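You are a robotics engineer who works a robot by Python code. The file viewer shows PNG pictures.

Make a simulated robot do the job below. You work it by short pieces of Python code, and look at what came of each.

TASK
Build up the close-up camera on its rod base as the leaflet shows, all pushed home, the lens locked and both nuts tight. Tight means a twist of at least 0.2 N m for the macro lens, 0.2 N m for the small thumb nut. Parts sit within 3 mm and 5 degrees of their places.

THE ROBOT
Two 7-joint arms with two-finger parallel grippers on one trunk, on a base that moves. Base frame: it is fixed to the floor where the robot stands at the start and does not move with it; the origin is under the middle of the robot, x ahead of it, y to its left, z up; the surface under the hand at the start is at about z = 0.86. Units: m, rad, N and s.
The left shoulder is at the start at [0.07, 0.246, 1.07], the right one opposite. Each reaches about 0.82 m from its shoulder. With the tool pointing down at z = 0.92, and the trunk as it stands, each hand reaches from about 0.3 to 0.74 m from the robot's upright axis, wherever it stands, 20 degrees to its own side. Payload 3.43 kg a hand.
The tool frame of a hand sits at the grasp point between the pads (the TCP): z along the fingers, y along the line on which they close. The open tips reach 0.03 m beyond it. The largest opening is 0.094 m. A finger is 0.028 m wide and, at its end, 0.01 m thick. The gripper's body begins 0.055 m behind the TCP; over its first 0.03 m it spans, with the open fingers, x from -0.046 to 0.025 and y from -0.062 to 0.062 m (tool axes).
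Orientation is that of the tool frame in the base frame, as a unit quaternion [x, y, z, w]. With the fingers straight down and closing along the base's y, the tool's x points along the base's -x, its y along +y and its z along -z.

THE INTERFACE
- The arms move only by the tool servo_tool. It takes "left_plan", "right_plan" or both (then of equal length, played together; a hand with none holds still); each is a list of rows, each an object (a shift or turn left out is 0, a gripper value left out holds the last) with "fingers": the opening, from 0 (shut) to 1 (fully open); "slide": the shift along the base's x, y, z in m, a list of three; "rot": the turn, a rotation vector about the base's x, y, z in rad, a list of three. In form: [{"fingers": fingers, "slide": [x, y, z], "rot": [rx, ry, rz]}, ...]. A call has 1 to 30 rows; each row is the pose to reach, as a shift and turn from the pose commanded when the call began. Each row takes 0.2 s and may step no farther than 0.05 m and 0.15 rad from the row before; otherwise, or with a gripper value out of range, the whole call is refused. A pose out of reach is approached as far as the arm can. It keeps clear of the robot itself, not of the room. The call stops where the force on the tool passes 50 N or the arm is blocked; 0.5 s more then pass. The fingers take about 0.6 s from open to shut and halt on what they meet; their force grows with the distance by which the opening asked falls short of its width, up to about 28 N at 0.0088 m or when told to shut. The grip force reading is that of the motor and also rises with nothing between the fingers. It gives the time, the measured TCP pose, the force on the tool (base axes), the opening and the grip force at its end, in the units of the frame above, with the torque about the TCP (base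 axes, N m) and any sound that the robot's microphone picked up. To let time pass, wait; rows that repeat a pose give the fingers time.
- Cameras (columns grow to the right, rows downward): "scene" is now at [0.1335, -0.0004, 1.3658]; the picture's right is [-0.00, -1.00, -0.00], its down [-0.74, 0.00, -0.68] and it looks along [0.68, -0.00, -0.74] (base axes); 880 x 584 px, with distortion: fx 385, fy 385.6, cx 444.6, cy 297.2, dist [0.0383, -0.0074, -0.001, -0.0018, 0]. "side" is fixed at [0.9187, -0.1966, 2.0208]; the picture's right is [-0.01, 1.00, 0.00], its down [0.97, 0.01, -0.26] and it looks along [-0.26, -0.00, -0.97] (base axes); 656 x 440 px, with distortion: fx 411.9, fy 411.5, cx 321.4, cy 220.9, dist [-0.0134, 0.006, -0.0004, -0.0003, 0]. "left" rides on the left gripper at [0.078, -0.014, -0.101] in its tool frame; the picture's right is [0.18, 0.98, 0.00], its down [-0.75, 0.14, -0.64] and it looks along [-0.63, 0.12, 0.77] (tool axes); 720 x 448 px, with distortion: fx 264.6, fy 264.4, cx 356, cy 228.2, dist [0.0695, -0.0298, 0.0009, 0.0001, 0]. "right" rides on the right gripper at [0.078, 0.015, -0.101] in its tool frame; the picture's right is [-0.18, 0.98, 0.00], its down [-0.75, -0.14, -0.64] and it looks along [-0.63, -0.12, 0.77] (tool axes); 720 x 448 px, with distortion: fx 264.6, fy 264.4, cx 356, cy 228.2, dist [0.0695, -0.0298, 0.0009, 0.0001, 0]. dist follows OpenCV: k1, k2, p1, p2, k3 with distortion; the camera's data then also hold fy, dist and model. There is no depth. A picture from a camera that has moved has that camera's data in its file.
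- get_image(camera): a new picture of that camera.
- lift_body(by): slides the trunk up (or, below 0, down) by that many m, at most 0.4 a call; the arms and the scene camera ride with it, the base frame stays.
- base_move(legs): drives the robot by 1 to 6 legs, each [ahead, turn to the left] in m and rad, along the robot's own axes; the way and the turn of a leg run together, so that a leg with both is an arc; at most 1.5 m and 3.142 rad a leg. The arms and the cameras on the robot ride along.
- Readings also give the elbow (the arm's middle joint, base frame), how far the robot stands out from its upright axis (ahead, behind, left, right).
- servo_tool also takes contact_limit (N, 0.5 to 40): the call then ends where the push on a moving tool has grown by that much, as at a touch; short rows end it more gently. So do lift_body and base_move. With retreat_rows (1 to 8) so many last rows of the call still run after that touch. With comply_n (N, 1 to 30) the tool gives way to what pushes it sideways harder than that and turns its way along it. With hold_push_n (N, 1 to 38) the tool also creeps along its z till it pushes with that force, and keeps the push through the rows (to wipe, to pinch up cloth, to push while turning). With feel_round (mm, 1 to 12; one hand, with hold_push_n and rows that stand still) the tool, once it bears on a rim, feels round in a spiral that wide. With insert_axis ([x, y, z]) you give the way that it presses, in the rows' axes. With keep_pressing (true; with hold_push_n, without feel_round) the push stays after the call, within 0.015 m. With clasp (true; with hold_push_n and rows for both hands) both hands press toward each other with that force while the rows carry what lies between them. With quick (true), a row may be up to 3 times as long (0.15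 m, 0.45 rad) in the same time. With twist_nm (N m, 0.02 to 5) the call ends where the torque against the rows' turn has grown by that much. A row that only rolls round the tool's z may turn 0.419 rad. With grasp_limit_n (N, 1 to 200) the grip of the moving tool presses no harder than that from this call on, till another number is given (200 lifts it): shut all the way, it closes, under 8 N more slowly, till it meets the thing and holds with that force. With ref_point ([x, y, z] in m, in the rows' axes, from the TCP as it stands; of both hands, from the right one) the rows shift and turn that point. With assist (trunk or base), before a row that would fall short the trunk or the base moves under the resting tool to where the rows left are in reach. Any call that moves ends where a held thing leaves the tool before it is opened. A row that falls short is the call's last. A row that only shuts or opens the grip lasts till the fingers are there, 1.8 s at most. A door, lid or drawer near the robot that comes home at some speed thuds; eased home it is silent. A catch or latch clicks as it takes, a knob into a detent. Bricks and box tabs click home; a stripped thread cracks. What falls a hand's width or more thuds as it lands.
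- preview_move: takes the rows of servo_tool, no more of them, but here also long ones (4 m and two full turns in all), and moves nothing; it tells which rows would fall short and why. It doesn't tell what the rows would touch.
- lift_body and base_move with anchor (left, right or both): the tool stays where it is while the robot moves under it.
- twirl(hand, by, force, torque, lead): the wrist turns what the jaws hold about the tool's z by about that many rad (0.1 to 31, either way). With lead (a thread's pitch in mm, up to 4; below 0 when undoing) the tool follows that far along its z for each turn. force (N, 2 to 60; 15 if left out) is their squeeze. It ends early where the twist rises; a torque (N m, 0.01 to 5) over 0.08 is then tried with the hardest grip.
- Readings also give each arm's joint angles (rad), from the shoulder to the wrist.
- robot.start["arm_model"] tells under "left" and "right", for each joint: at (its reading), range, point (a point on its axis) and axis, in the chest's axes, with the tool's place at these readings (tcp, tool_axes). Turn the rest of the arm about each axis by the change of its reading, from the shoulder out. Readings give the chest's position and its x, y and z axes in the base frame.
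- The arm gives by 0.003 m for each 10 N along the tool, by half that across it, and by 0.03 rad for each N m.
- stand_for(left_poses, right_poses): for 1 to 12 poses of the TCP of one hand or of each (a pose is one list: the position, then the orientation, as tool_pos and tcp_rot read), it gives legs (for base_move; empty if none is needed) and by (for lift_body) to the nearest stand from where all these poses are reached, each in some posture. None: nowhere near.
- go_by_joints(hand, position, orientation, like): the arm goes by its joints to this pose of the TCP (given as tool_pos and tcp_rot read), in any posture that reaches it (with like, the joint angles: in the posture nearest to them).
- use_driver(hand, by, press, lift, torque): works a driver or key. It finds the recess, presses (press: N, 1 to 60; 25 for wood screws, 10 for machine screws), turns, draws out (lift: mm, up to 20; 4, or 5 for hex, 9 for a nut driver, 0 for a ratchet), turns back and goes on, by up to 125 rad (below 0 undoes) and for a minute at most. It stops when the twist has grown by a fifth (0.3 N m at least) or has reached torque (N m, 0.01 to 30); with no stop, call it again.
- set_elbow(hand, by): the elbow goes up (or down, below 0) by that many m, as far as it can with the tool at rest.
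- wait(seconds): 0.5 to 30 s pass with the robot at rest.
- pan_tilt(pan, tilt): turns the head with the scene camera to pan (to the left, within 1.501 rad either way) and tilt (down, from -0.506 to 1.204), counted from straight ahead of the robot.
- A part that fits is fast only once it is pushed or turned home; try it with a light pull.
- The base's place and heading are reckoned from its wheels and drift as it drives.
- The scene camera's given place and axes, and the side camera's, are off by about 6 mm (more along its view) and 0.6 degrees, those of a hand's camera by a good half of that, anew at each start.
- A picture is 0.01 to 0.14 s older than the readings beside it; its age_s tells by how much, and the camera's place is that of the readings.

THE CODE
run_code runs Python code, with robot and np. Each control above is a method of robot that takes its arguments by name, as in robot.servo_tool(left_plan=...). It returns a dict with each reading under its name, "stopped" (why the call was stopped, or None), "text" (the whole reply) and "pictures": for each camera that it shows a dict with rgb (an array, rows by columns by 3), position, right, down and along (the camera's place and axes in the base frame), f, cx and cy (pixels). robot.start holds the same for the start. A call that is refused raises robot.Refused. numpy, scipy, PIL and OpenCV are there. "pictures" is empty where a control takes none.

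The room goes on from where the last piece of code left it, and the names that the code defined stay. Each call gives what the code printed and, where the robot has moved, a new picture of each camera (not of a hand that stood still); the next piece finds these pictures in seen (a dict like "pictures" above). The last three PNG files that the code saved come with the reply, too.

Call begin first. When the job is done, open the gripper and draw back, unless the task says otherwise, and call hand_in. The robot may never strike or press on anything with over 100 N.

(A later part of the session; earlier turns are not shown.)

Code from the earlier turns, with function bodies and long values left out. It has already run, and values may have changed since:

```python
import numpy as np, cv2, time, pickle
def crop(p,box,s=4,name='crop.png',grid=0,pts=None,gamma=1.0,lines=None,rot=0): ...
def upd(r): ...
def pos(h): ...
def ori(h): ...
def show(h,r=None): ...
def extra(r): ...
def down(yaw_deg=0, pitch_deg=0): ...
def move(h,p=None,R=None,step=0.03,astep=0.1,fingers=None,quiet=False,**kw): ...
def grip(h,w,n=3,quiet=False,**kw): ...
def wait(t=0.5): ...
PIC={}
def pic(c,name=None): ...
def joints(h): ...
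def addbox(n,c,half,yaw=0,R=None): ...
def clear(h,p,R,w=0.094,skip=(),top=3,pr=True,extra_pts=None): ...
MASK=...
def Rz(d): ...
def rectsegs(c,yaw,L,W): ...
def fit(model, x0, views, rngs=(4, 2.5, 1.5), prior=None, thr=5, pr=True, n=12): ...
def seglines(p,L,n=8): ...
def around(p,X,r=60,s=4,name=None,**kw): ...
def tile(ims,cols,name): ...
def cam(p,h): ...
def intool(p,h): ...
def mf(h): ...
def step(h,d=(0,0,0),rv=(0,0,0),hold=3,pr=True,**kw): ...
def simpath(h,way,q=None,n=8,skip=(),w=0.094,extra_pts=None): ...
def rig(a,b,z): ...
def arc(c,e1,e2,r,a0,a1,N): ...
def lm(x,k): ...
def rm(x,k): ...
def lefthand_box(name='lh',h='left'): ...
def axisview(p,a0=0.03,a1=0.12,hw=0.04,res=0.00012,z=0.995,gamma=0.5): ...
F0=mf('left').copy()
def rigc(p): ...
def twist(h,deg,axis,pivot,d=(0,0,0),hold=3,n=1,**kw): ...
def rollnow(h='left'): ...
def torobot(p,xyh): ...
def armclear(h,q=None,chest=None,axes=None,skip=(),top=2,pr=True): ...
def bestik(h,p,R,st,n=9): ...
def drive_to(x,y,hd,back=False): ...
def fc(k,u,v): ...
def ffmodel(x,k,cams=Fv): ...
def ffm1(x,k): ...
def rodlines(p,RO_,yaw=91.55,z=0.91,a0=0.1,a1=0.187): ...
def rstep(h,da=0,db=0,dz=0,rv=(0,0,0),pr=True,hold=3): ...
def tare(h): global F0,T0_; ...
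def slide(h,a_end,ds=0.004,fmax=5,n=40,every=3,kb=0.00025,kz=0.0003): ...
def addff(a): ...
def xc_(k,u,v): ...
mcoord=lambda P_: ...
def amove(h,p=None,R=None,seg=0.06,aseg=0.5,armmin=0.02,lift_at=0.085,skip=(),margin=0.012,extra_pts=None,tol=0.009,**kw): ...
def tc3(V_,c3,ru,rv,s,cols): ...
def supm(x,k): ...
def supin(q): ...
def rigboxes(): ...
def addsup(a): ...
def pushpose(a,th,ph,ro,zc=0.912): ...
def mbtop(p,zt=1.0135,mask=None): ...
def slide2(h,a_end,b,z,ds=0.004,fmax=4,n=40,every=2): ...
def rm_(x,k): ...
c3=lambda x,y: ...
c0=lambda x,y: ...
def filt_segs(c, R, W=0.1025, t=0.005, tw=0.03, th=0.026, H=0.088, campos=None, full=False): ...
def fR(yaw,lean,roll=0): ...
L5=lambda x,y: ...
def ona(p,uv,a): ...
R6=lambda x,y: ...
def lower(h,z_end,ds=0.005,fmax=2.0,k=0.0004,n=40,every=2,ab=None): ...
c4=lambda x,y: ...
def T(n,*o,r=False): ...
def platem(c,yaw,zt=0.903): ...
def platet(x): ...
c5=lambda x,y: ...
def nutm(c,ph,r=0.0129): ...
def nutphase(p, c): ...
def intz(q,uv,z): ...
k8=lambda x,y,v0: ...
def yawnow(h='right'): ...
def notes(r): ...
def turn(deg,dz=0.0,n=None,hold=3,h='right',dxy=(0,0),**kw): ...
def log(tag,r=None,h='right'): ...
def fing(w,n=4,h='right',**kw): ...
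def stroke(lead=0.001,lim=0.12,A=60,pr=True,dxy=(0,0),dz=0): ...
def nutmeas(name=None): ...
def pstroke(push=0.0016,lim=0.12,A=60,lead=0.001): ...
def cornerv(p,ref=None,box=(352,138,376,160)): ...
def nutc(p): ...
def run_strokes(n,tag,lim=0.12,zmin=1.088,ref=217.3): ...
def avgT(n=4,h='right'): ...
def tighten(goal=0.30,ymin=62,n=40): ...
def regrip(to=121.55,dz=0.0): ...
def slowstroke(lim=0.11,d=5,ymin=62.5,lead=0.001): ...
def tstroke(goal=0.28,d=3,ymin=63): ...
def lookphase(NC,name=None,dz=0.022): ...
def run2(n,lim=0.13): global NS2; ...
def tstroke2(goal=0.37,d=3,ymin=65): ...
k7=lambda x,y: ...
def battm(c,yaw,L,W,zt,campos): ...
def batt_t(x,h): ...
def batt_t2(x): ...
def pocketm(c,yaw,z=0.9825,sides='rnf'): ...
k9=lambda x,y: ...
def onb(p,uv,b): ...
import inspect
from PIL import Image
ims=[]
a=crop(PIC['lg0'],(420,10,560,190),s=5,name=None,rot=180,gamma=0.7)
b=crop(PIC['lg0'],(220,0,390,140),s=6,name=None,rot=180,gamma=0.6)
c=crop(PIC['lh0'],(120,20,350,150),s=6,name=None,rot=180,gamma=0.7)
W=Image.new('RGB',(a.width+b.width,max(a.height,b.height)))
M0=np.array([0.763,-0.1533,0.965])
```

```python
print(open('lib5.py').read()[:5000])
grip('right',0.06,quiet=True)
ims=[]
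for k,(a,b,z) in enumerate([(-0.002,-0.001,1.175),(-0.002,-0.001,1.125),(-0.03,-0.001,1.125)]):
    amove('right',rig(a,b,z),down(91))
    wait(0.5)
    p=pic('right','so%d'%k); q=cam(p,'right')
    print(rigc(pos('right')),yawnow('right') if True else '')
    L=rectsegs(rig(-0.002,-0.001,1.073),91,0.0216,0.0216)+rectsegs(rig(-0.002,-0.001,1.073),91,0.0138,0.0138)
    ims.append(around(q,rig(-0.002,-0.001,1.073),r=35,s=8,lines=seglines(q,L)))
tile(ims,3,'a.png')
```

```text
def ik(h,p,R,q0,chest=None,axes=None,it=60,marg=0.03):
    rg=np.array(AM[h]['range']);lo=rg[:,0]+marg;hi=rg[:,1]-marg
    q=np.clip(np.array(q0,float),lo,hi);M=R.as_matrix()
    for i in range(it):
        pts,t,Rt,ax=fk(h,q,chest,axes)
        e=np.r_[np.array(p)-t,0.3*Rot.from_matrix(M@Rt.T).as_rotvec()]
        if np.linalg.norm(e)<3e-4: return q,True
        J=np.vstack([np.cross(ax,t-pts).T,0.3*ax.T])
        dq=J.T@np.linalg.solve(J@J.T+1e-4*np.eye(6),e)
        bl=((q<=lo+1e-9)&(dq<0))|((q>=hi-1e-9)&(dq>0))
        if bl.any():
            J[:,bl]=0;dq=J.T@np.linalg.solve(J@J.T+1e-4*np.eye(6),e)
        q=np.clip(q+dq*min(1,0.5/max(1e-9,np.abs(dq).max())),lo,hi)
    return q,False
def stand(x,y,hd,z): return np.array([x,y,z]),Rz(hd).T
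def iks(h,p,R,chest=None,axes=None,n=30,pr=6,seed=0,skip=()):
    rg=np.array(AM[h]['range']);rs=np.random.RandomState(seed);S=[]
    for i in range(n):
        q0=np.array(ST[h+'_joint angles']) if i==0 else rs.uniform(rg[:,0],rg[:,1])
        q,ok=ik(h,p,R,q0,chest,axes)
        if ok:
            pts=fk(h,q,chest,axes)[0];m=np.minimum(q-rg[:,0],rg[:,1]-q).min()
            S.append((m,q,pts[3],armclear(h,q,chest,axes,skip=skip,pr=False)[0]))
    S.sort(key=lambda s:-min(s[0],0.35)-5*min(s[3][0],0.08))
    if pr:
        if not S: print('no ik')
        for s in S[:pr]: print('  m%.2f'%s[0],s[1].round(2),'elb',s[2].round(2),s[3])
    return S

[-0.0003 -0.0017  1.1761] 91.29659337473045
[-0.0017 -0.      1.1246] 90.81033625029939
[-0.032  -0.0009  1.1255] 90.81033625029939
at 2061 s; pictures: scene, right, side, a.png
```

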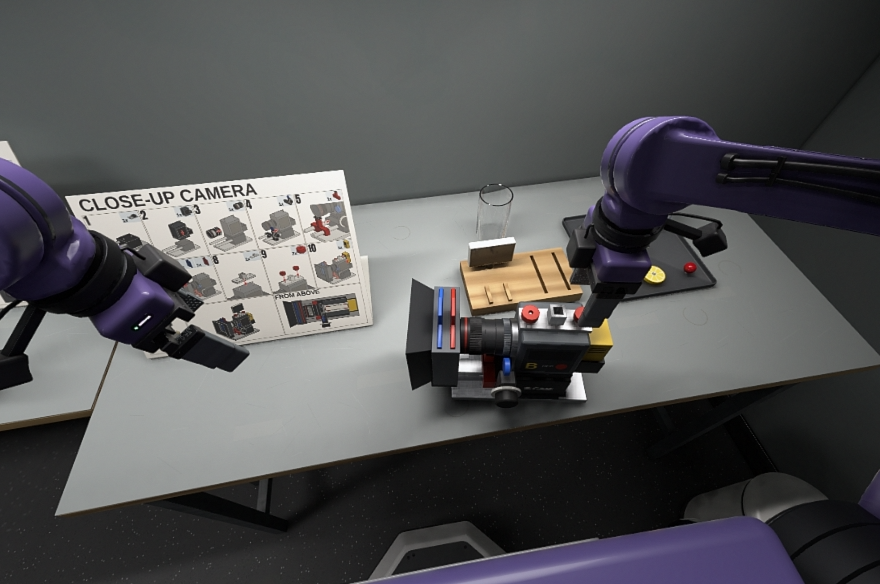

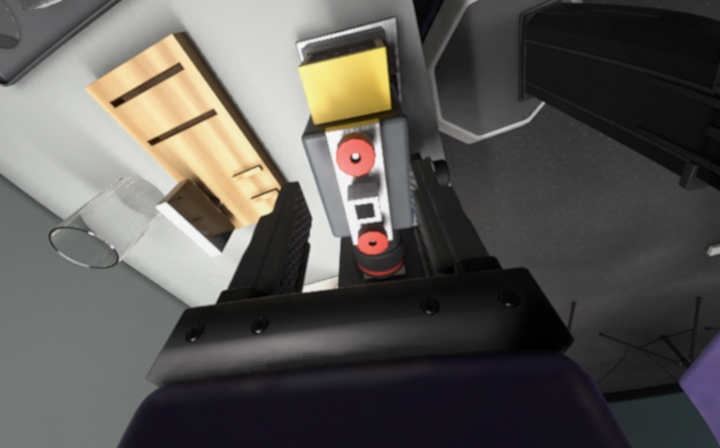

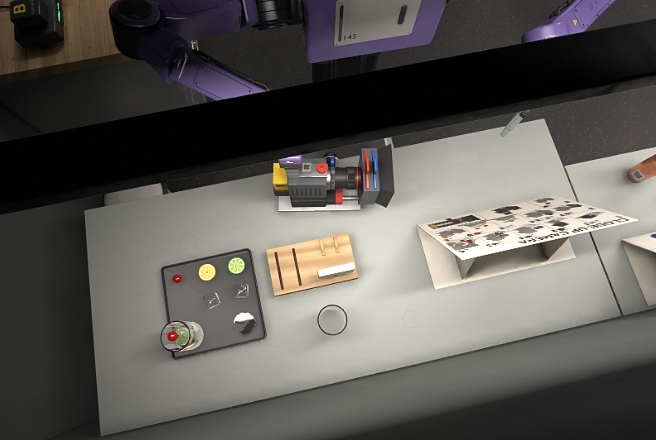

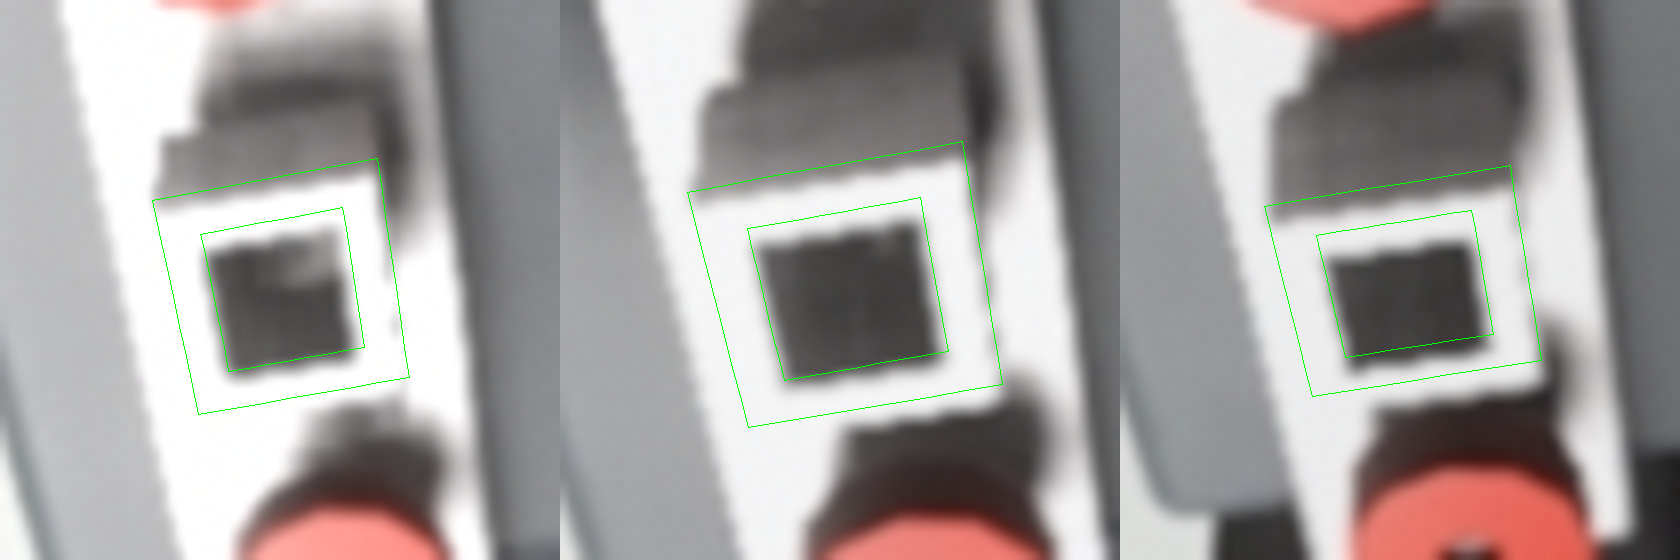

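```python
V=[(cam(PIC['so%d'%k],'right'),MASK['right']) for k in range(3)]
for k in range(3):
    fit(lambda x,k:rectsegs(rig(x[0],x[1],1.073),x[2],x[3],x[4]),[0,-0.001,91,0.013,0.013],[V[k]])
fit(lambda x,k:rectsegs(rig(x[0],x[1],x[5]),x[2],x[3],x[4]),[0,-0.001,91,0.013,0.013,1.073],V)
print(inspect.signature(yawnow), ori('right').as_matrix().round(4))
# clearance of arm on the way to the monitor
r=simpath('right',[(np.array([0.53,-0.26,1.17]),down(91)),(np.array([0.763,-0.1533,1.15]),down(103.2)),(np.array([0.763,-0.1533,0.965]),down(103.2))],skip=('monitor',),w=0.04)
print(r)
```

```text
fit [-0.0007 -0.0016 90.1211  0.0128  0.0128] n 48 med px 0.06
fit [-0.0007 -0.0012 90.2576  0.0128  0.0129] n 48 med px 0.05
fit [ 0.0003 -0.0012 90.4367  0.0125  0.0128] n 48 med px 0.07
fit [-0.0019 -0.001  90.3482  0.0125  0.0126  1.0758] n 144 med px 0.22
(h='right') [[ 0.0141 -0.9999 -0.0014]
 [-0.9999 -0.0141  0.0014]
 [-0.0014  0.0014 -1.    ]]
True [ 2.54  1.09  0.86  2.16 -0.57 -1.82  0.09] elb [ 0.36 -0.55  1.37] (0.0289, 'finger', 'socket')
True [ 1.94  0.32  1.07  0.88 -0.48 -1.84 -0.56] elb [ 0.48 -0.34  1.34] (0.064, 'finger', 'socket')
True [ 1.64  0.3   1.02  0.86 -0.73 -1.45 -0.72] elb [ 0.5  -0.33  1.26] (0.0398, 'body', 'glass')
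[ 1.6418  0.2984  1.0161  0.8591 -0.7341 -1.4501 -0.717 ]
at 2061 s; pictures: none, as the robot has not moved
```

```python
for k,(a,b,z) in enumerate([(0.04,-0.001,1.135),(0.04,-0.001,1.175)]):
    amove('right',rig(a,b,z),down(91))
    wait(0.5)
    p=pic('right','so%d'%(k+3))
V=[(cam(PIC['so%d'%k],'right'),MASK['right']) for k in range(5)]
for k in range(3,5):
    fit(lambda x,k:rectsegs(rig(x[0],x[1],1.073),x[2],x[3],x[4]),[0,-0.001,91,0.013,0.013],[V[k]])
SO=fit(lambda x,k:rectsegs(rig(x[0],x[1],x[5]),x[2],x[3],x[4]),[0,-0.001,91,0.013,0.013,1.073],V)
amove('right',np.array([0.763,-0.1533,1.15]),down(103.2))
grip('right',0.06,quiet=True)
amove('right',np.array([0.763,-0.1533,1.04]),down(103.2))
wait(0.5)
p=pic('right','mo0');q=cam(p,'right')
L=rectsegs([0.763,-0.1533,0.961],103.2,0.094,0.0165)
around(q,[0.763,-0.1533,0.95],r=100,s=5,lines=seglines(q,L),name='a.png')
joints('right');armclear('right')
```

```text
fit [-0.0013 -0.0009 90.6367  0.0132  0.0134] n 48 med px 0.08
fit [-0.0017 -0.0009 91.1078  0.0132  0.0133] n 43 med px 0.1
fit [-0.0021 -0.0009 90.7863  0.0127  0.0127  1.0762] n 232 med px 0.22
right [1.775, 0.33, 1.037, 0.915, -0.648, -1.592, -0.646] elbow [0.4896, -0.3375, 1.2945] chest [0.0852, -0.097, 1.2529]
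arm clear [(0.1633, 'fore1', 'nutR'), (0.1666, 'fore1', 'socket')]
at 2074 s; pictures: scene, right, side, a.png
```

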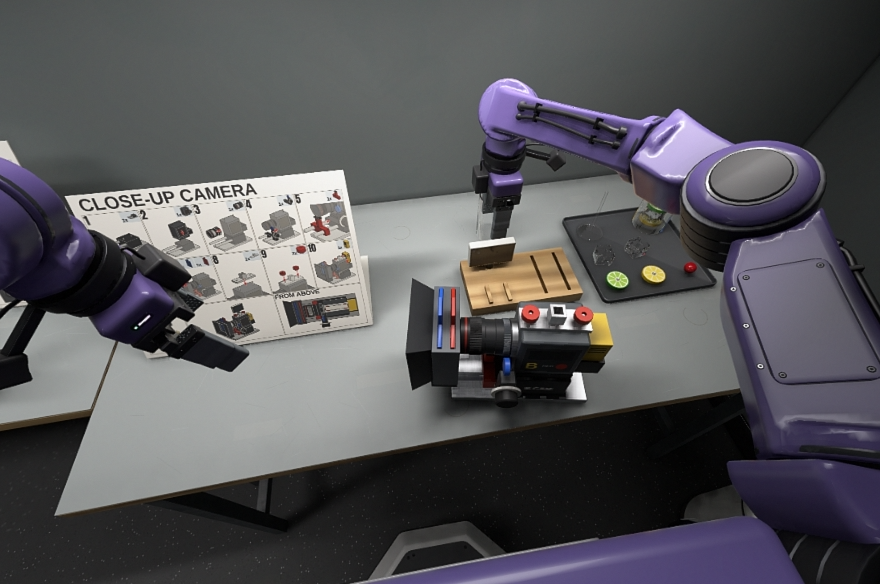

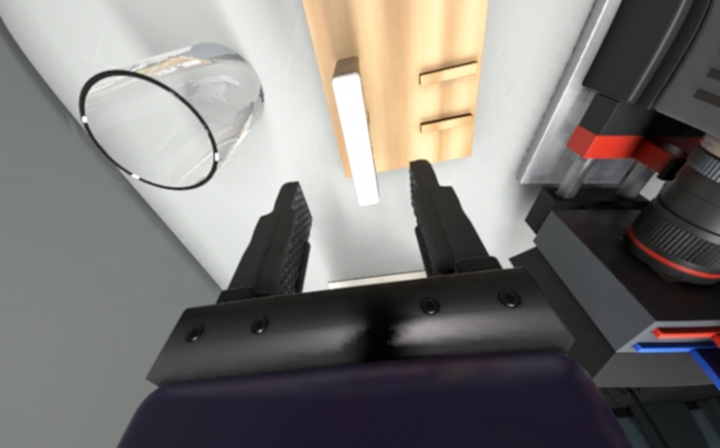

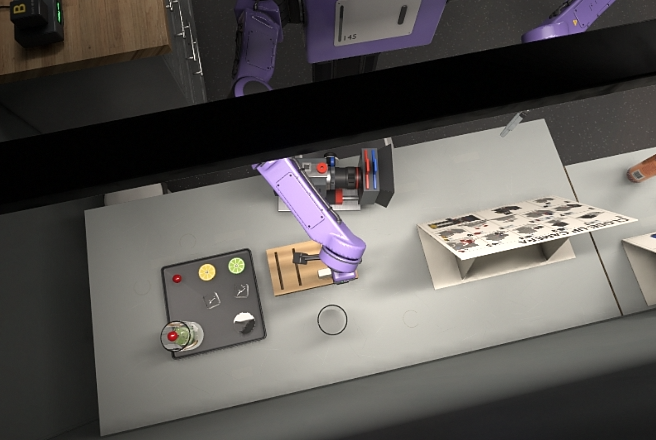

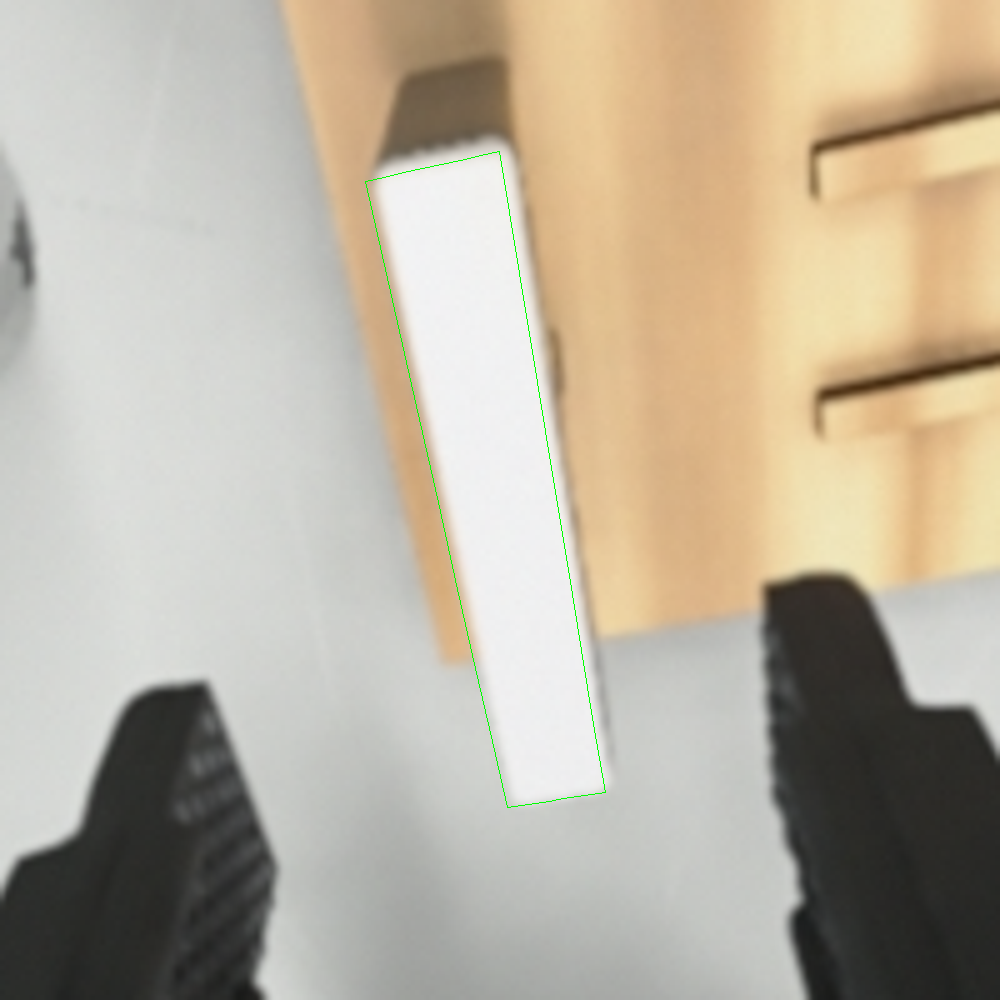

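```python
MA=Rz(103.2)@np.array([1,0,0.]);ML=Rz(103.2)@np.array([0,1,0.])
Mc=np.array([0.763,-0.1533,0])
for k,(a,b,z) in enumerate([(0.025,0,1.02),(-0.02,0,1.02),(0.02,0.08,1.02)]):
    amove('right',Mc+a*MA+b*ML+[0,0,z],down(103.2))
    wait(0.5)
    p=pic('right','mo%d'%(k+1))
V=[(cam(PIC['mo%d'%k],'right'),MASK['right']) for k in range(4)]
MO=fit(lambda x,k:rectsegs([x[0],x[1],x[2]],x[3],x[4],x[5]),[0.762,-0.154,0.961,103.2,0.095,0.017],V)
L=rectsegs(MO[:3],*MO[3:])
tile([around(v[0],[0.763,-0.1533,0.94],r=110,s=3.5,lines=seglines(v[0],L)) for v in V],2,'a.png')
around(V[3][0],[0.763,-0.1533,0.90],r=50,s=10,name='b.png',grid=10)
```

```text
fit [  0.7625  -0.1529   0.9588 103.2389   0.0961   0.0168] n 164 med px 0.52
at 2079 s; pictures: scene, right, side, a.png, b.png
```

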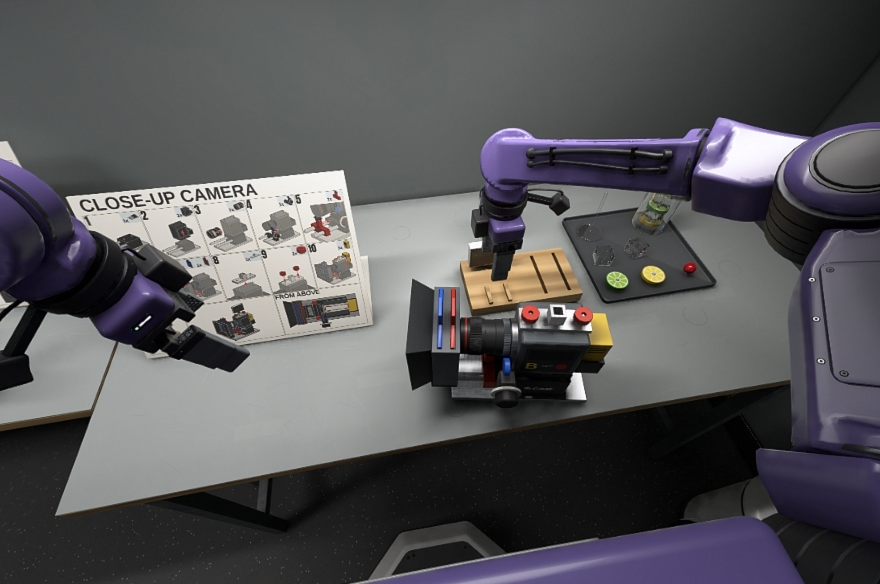

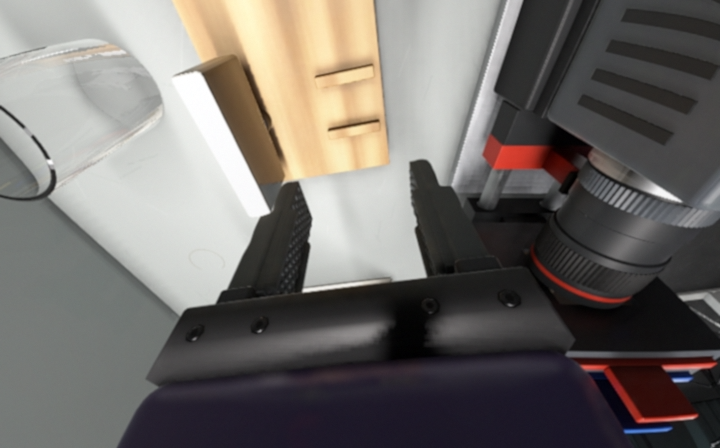

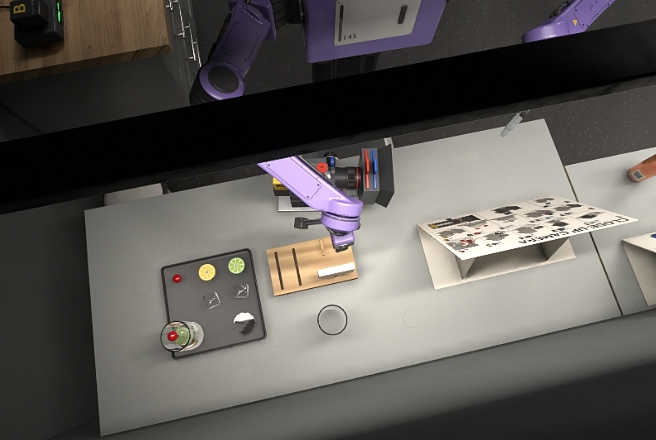

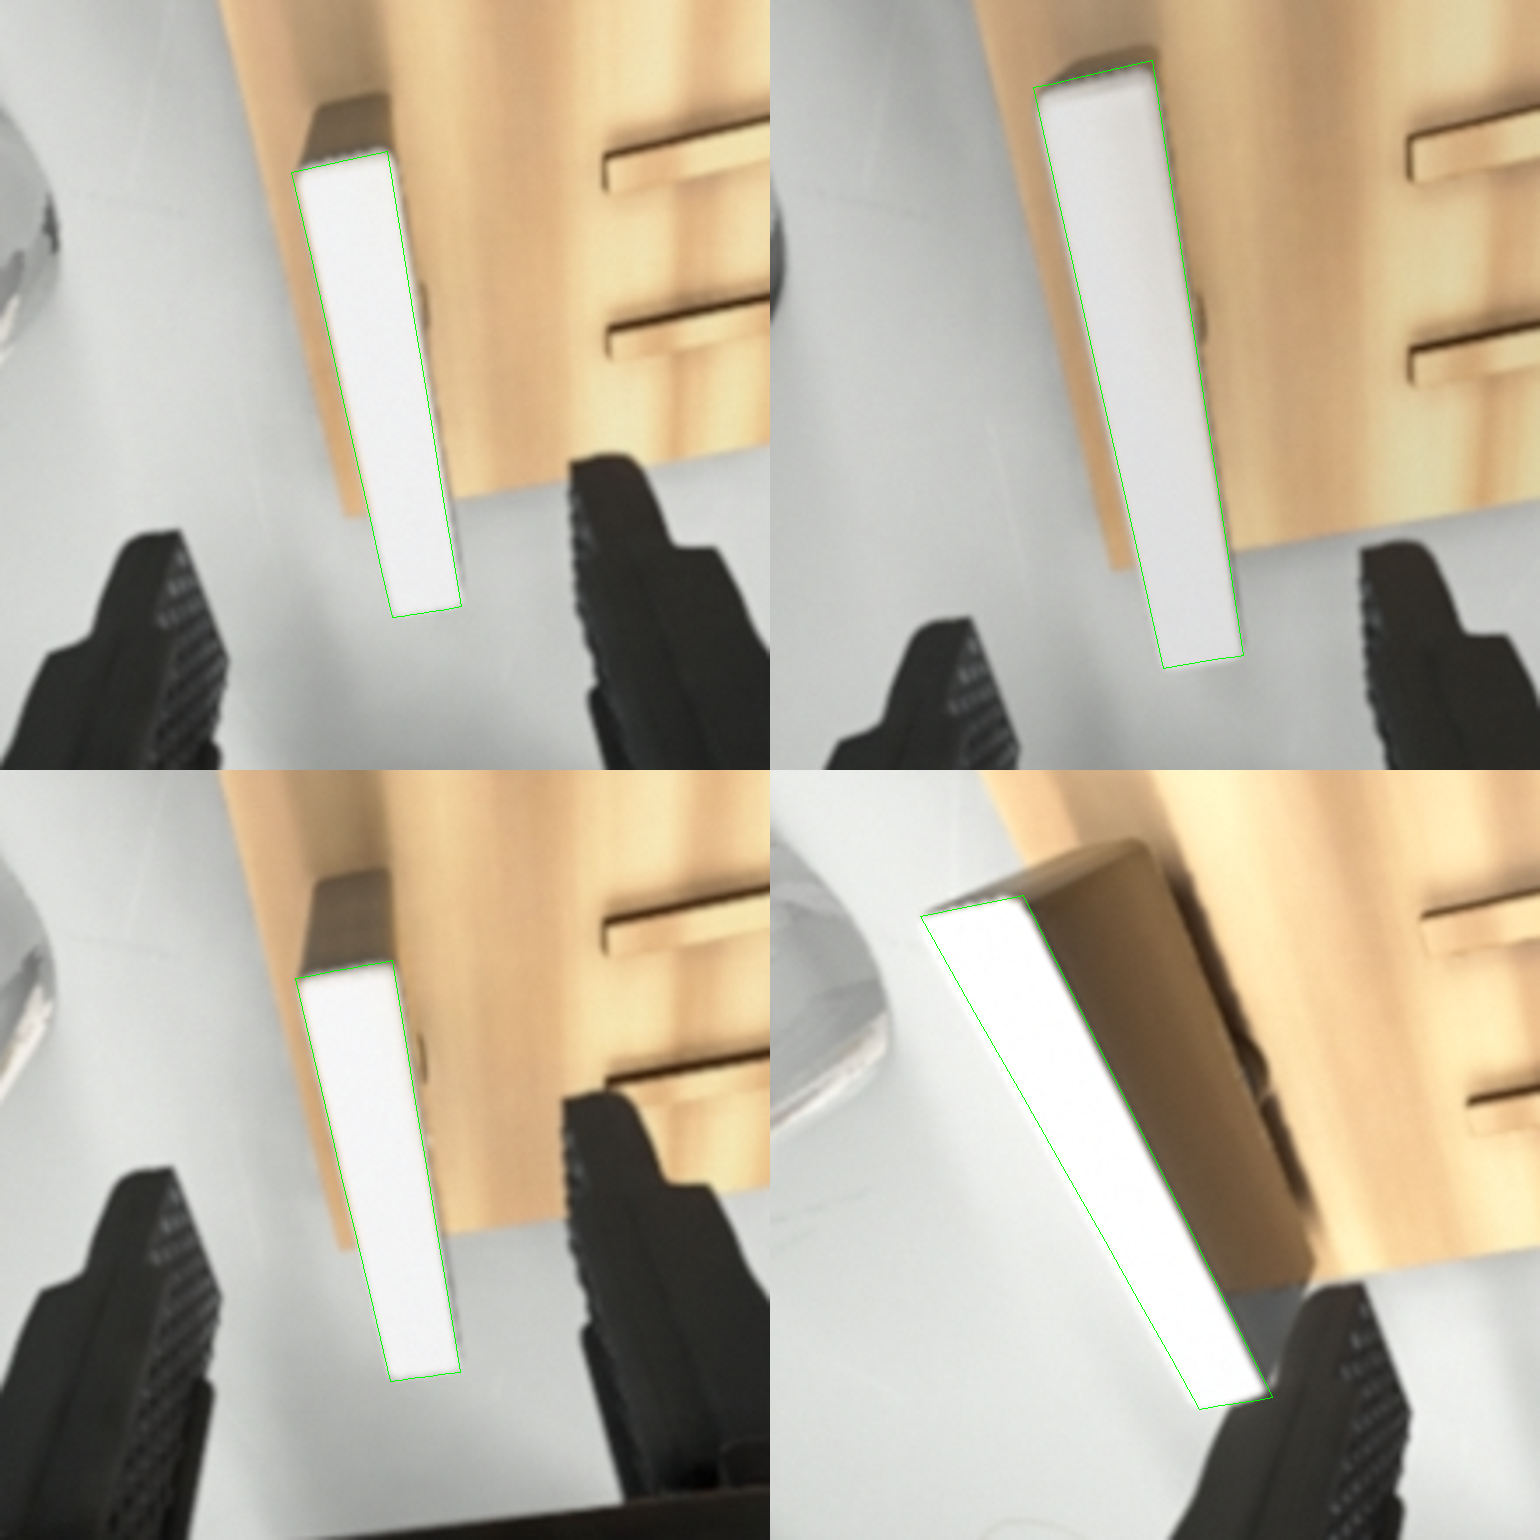

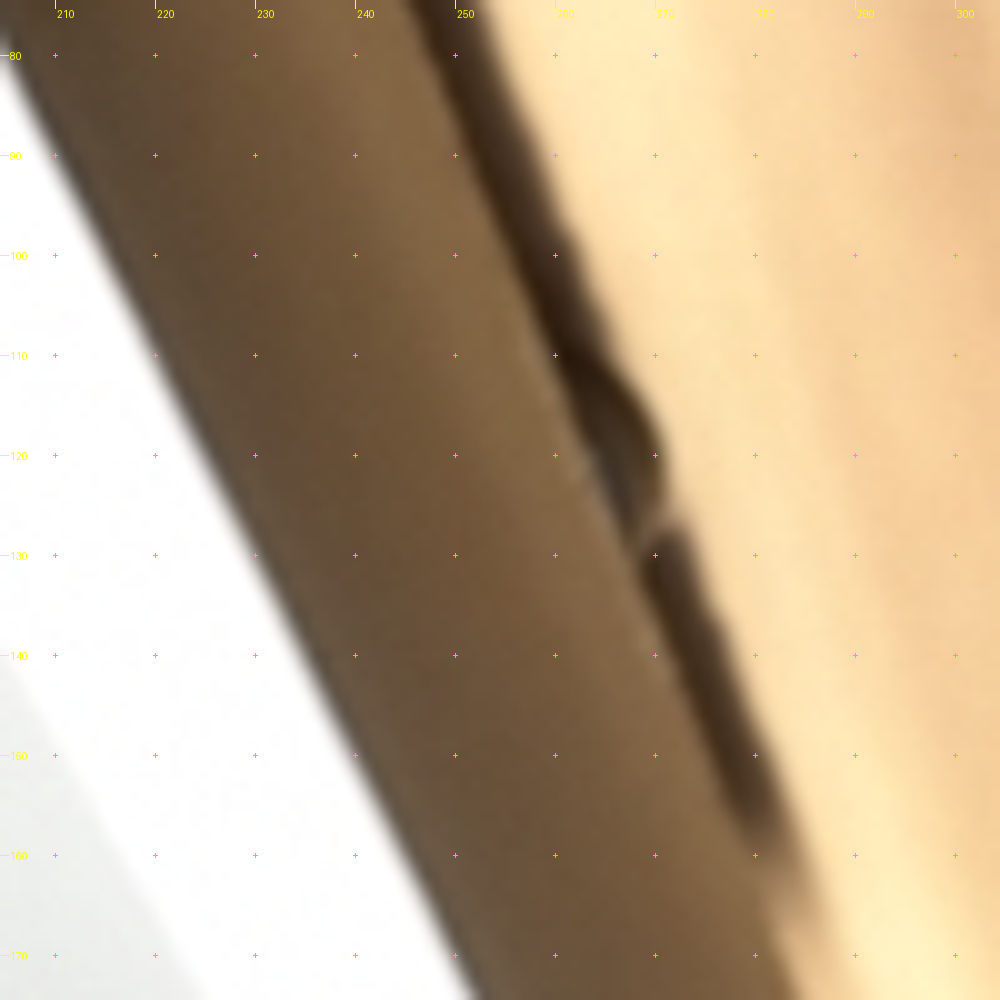

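```python
Mc=np.array([0.7622,-0.1532,0])
amove('right',Mc+[0,0,1.02],down(103.2))
grip('right',0.045,quiet=True)
move('right',Mc+[0,0,0.995],down(103.2),quiet=True)
tare('right')
move('right',Mc+[0,0,0.953],down(103.2),step=0.01,quiet=True,contact_limit=4)
wait(0.5);show('right')
p=pic('right','mo4');qt=intool(p,'right')
MT=fit(lambda x,k:rectsegs([x[0],x[1],x[2]],x[3],0.0961,x[4]),[0,0,-0.006,0,0.0168],[(qt,None)],prior=[1,1,0.002,100,1])
L=rectsegs(MT[:3],MT[3],0.0961,MT[4])
crop(qt,(220,60,520,330),s=4,name='a.png',lines=seglines(qt,L))
```

```text
tare [-0.03 -0.05  0.  ] [0.037 0.013 0.02 ]
right pos [ 0.7615 -0.152   0.9534] x [ 0.226 -0.974  0.   ] z [ 0. -0. -1.] F [-0.8, 0.5, 0.2] T [0.0, 0.01, -0.01] open 0.045 grip 0.0 stop None
fit [-0.0005  0.0004 -0.006  -0.0705  0.0175] n 38 med px 0.28
at 2088 s; pictures: scene, right, side, a.png
```

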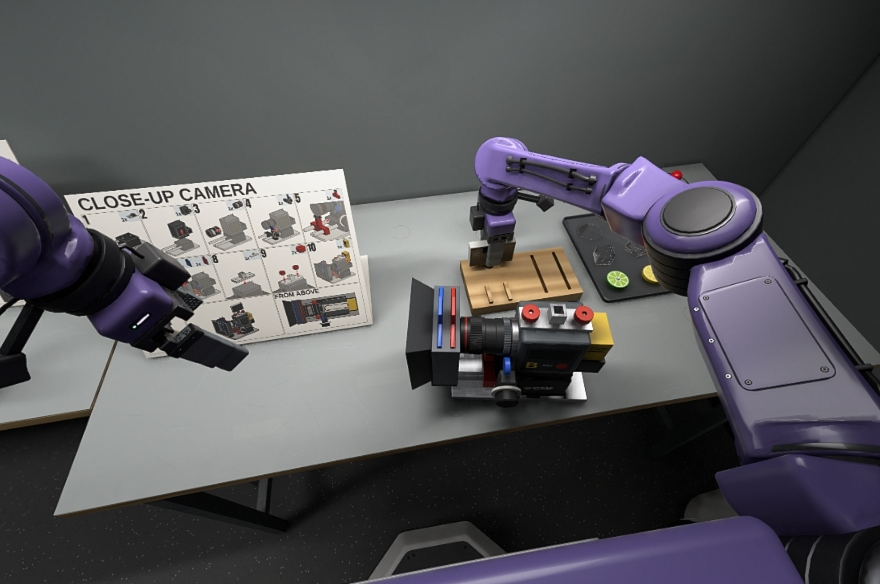

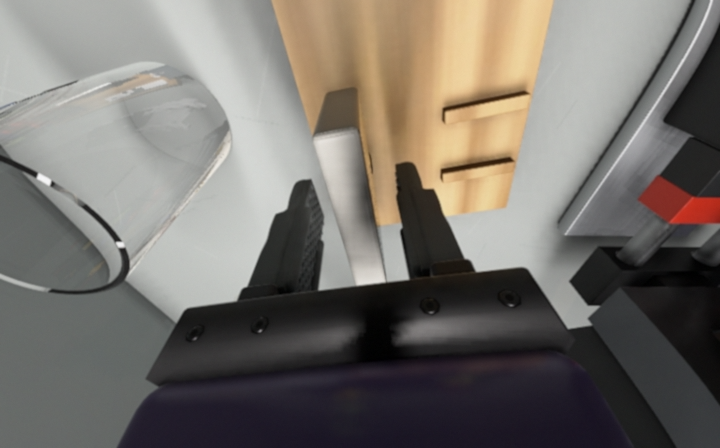

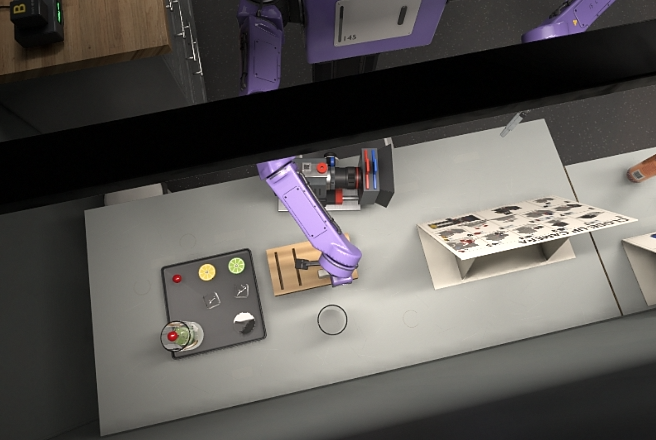

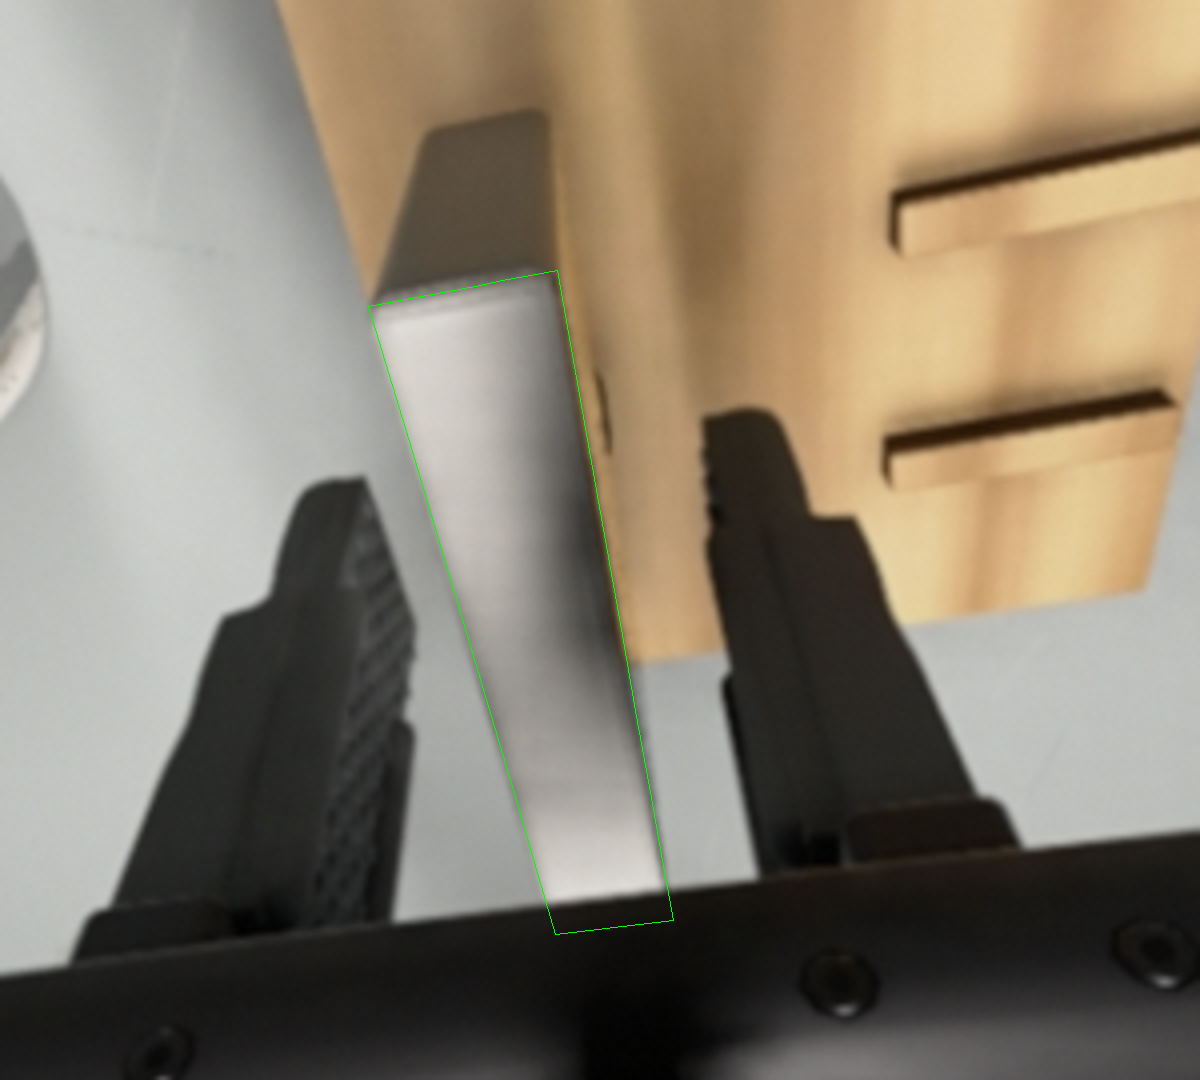

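```python
rows=[{'fingers':float(w/0.094)} for w in (0.038,0.031,0.026,0.022,0.019,0.016,0.013,0.010,0.006,0.0,0.0,0.0)]
r=upd(robot.servo_tool(right_plan=rows));extra(r);wait(0.5);show('right');print(mf('right')-F0)
pic('right','mo5')
for i in range(3):
    step('right',(0,0,0.004),hold=2)
pic('right','mo6')
tile([crop(PIC[k],(220,60,520,330),s=3,name=None) for k in ('mo5','mo6')],2,'a.png')
```

```text
>> right joints allow a turn about the tool's z of: [4.014, -2.269]
right pos [ 0.7631 -0.1537  0.9542] x [ 0.226 -0.974  0.   ] z [ 0. -0. -1.] F [-1.1, -0.9, 0.8] T [0.02, 0.02, 0.0] open 0.022 grip 27.7 stop None
[ 0.06 -0.33  0.63]
[ 0.7638 -0.1526  0.9572] F [-0.7  0.  -1.1] T [0.01, 0.01, 0.0] 0.022
[ 0.7639 -0.1534  0.9611] F [-0.4 -0.3 -1. ] T [0.01, 0.06, 0.0] 0.022
[ 0.7639 -0.1531  0.9653] F [-0.4 -0.  -1.2] T [-0.02, 0.03, 0.02] 0.022
at 2094 s; pictures: scene, right, side, a.png
```

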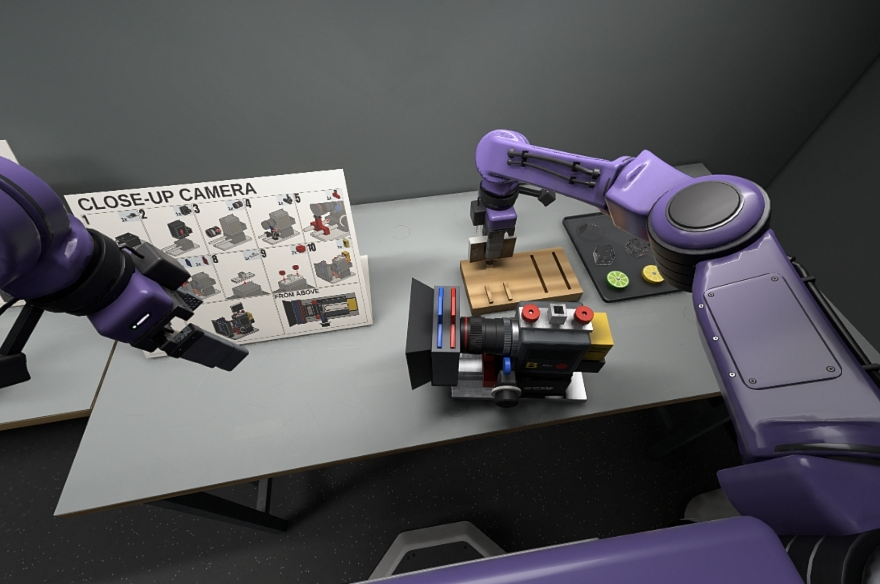

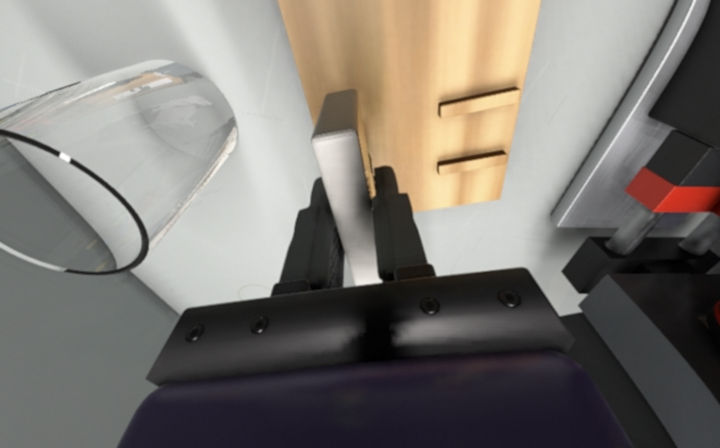

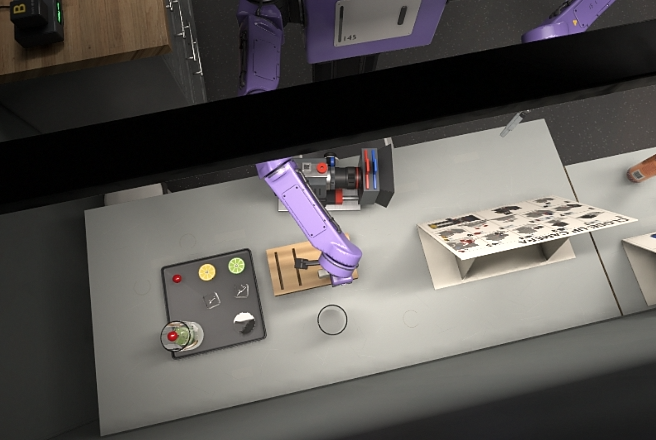

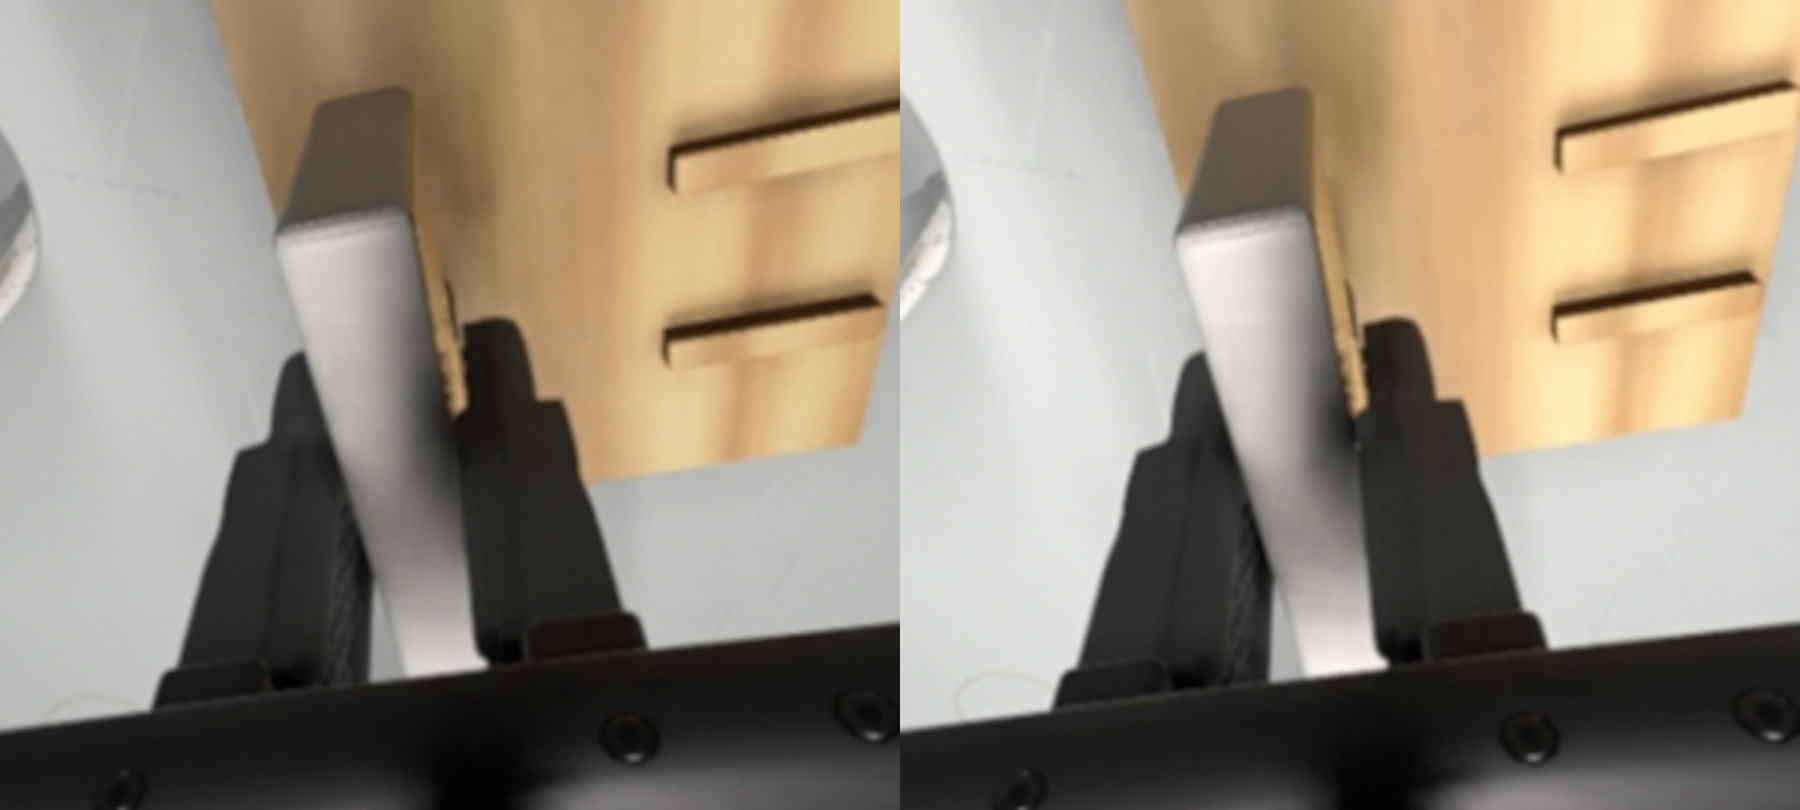

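```python
for i in range(3):
    step('right',(0,0,0.012),hold=1)
move('right',pos('right')+[0,0,0.05],quiet=True)
wait(0.5)
p=pic('right','mo7');qt=intool(p,'right')
MT2=fit(lambda x,k:rectsegs([x[0],x[1],x[2]],x[3],0.0961,x[4]),[0,0,-0.006,0,0.0175],[(qt,None)],prior=[1,1,0.001,100,1])
L=rectsegs(MT2[:3],MT2[3],0.0961,MT2[4])
L+=[([0.014,s*0.011,0.03],[0.014,s*0.011,-0.03]) for s in(-1,1)]
crop(qt,(250,60,470,310),s=4,name='a.png',lines=seglines(qt,L),gamma=0.6)
s=pic('scene','mo7s');d=pic('side','mo7d')
tile([around(s,pos('right')-[0,0,0.03],r=40,s=10,gamma=0.7),around(d,pos('right')-[0,0,0.03],r=40,s=10,gamma=0.7)],2,'b.png')
show('right')
```

```text
[ 0.7636 -0.1526  0.9775] F [-0.8  0.2 -1.3] T [-0.02, -0.01, 0.03] 0.022
[ 0.7634 -0.1521  0.9901] F [ 0.1 -0.6 -1.4] T [0.0, -0.02, -0.04] 0.022
[ 0.7627 -0.1525  1.002 ] F [-0.6 -0.6 -1.8] T [0.02, 0.02, 0.01] 0.022
fit [-0.0004 -0.0013 -0.006   1.5598  0.0172] n 35 med px 0.3
right pos [ 0.7625 -0.1535  1.0516] x [ 0.226 -0.974  0.   ] z [ 0. -0. -1.] F [-0.1, 0.2, -0.9] T [0.01, 0.0, 0.01] open 0.022 grip 28.1 stop None
at 2099 s; pictures: scene, right, side, a.png, b.png
```

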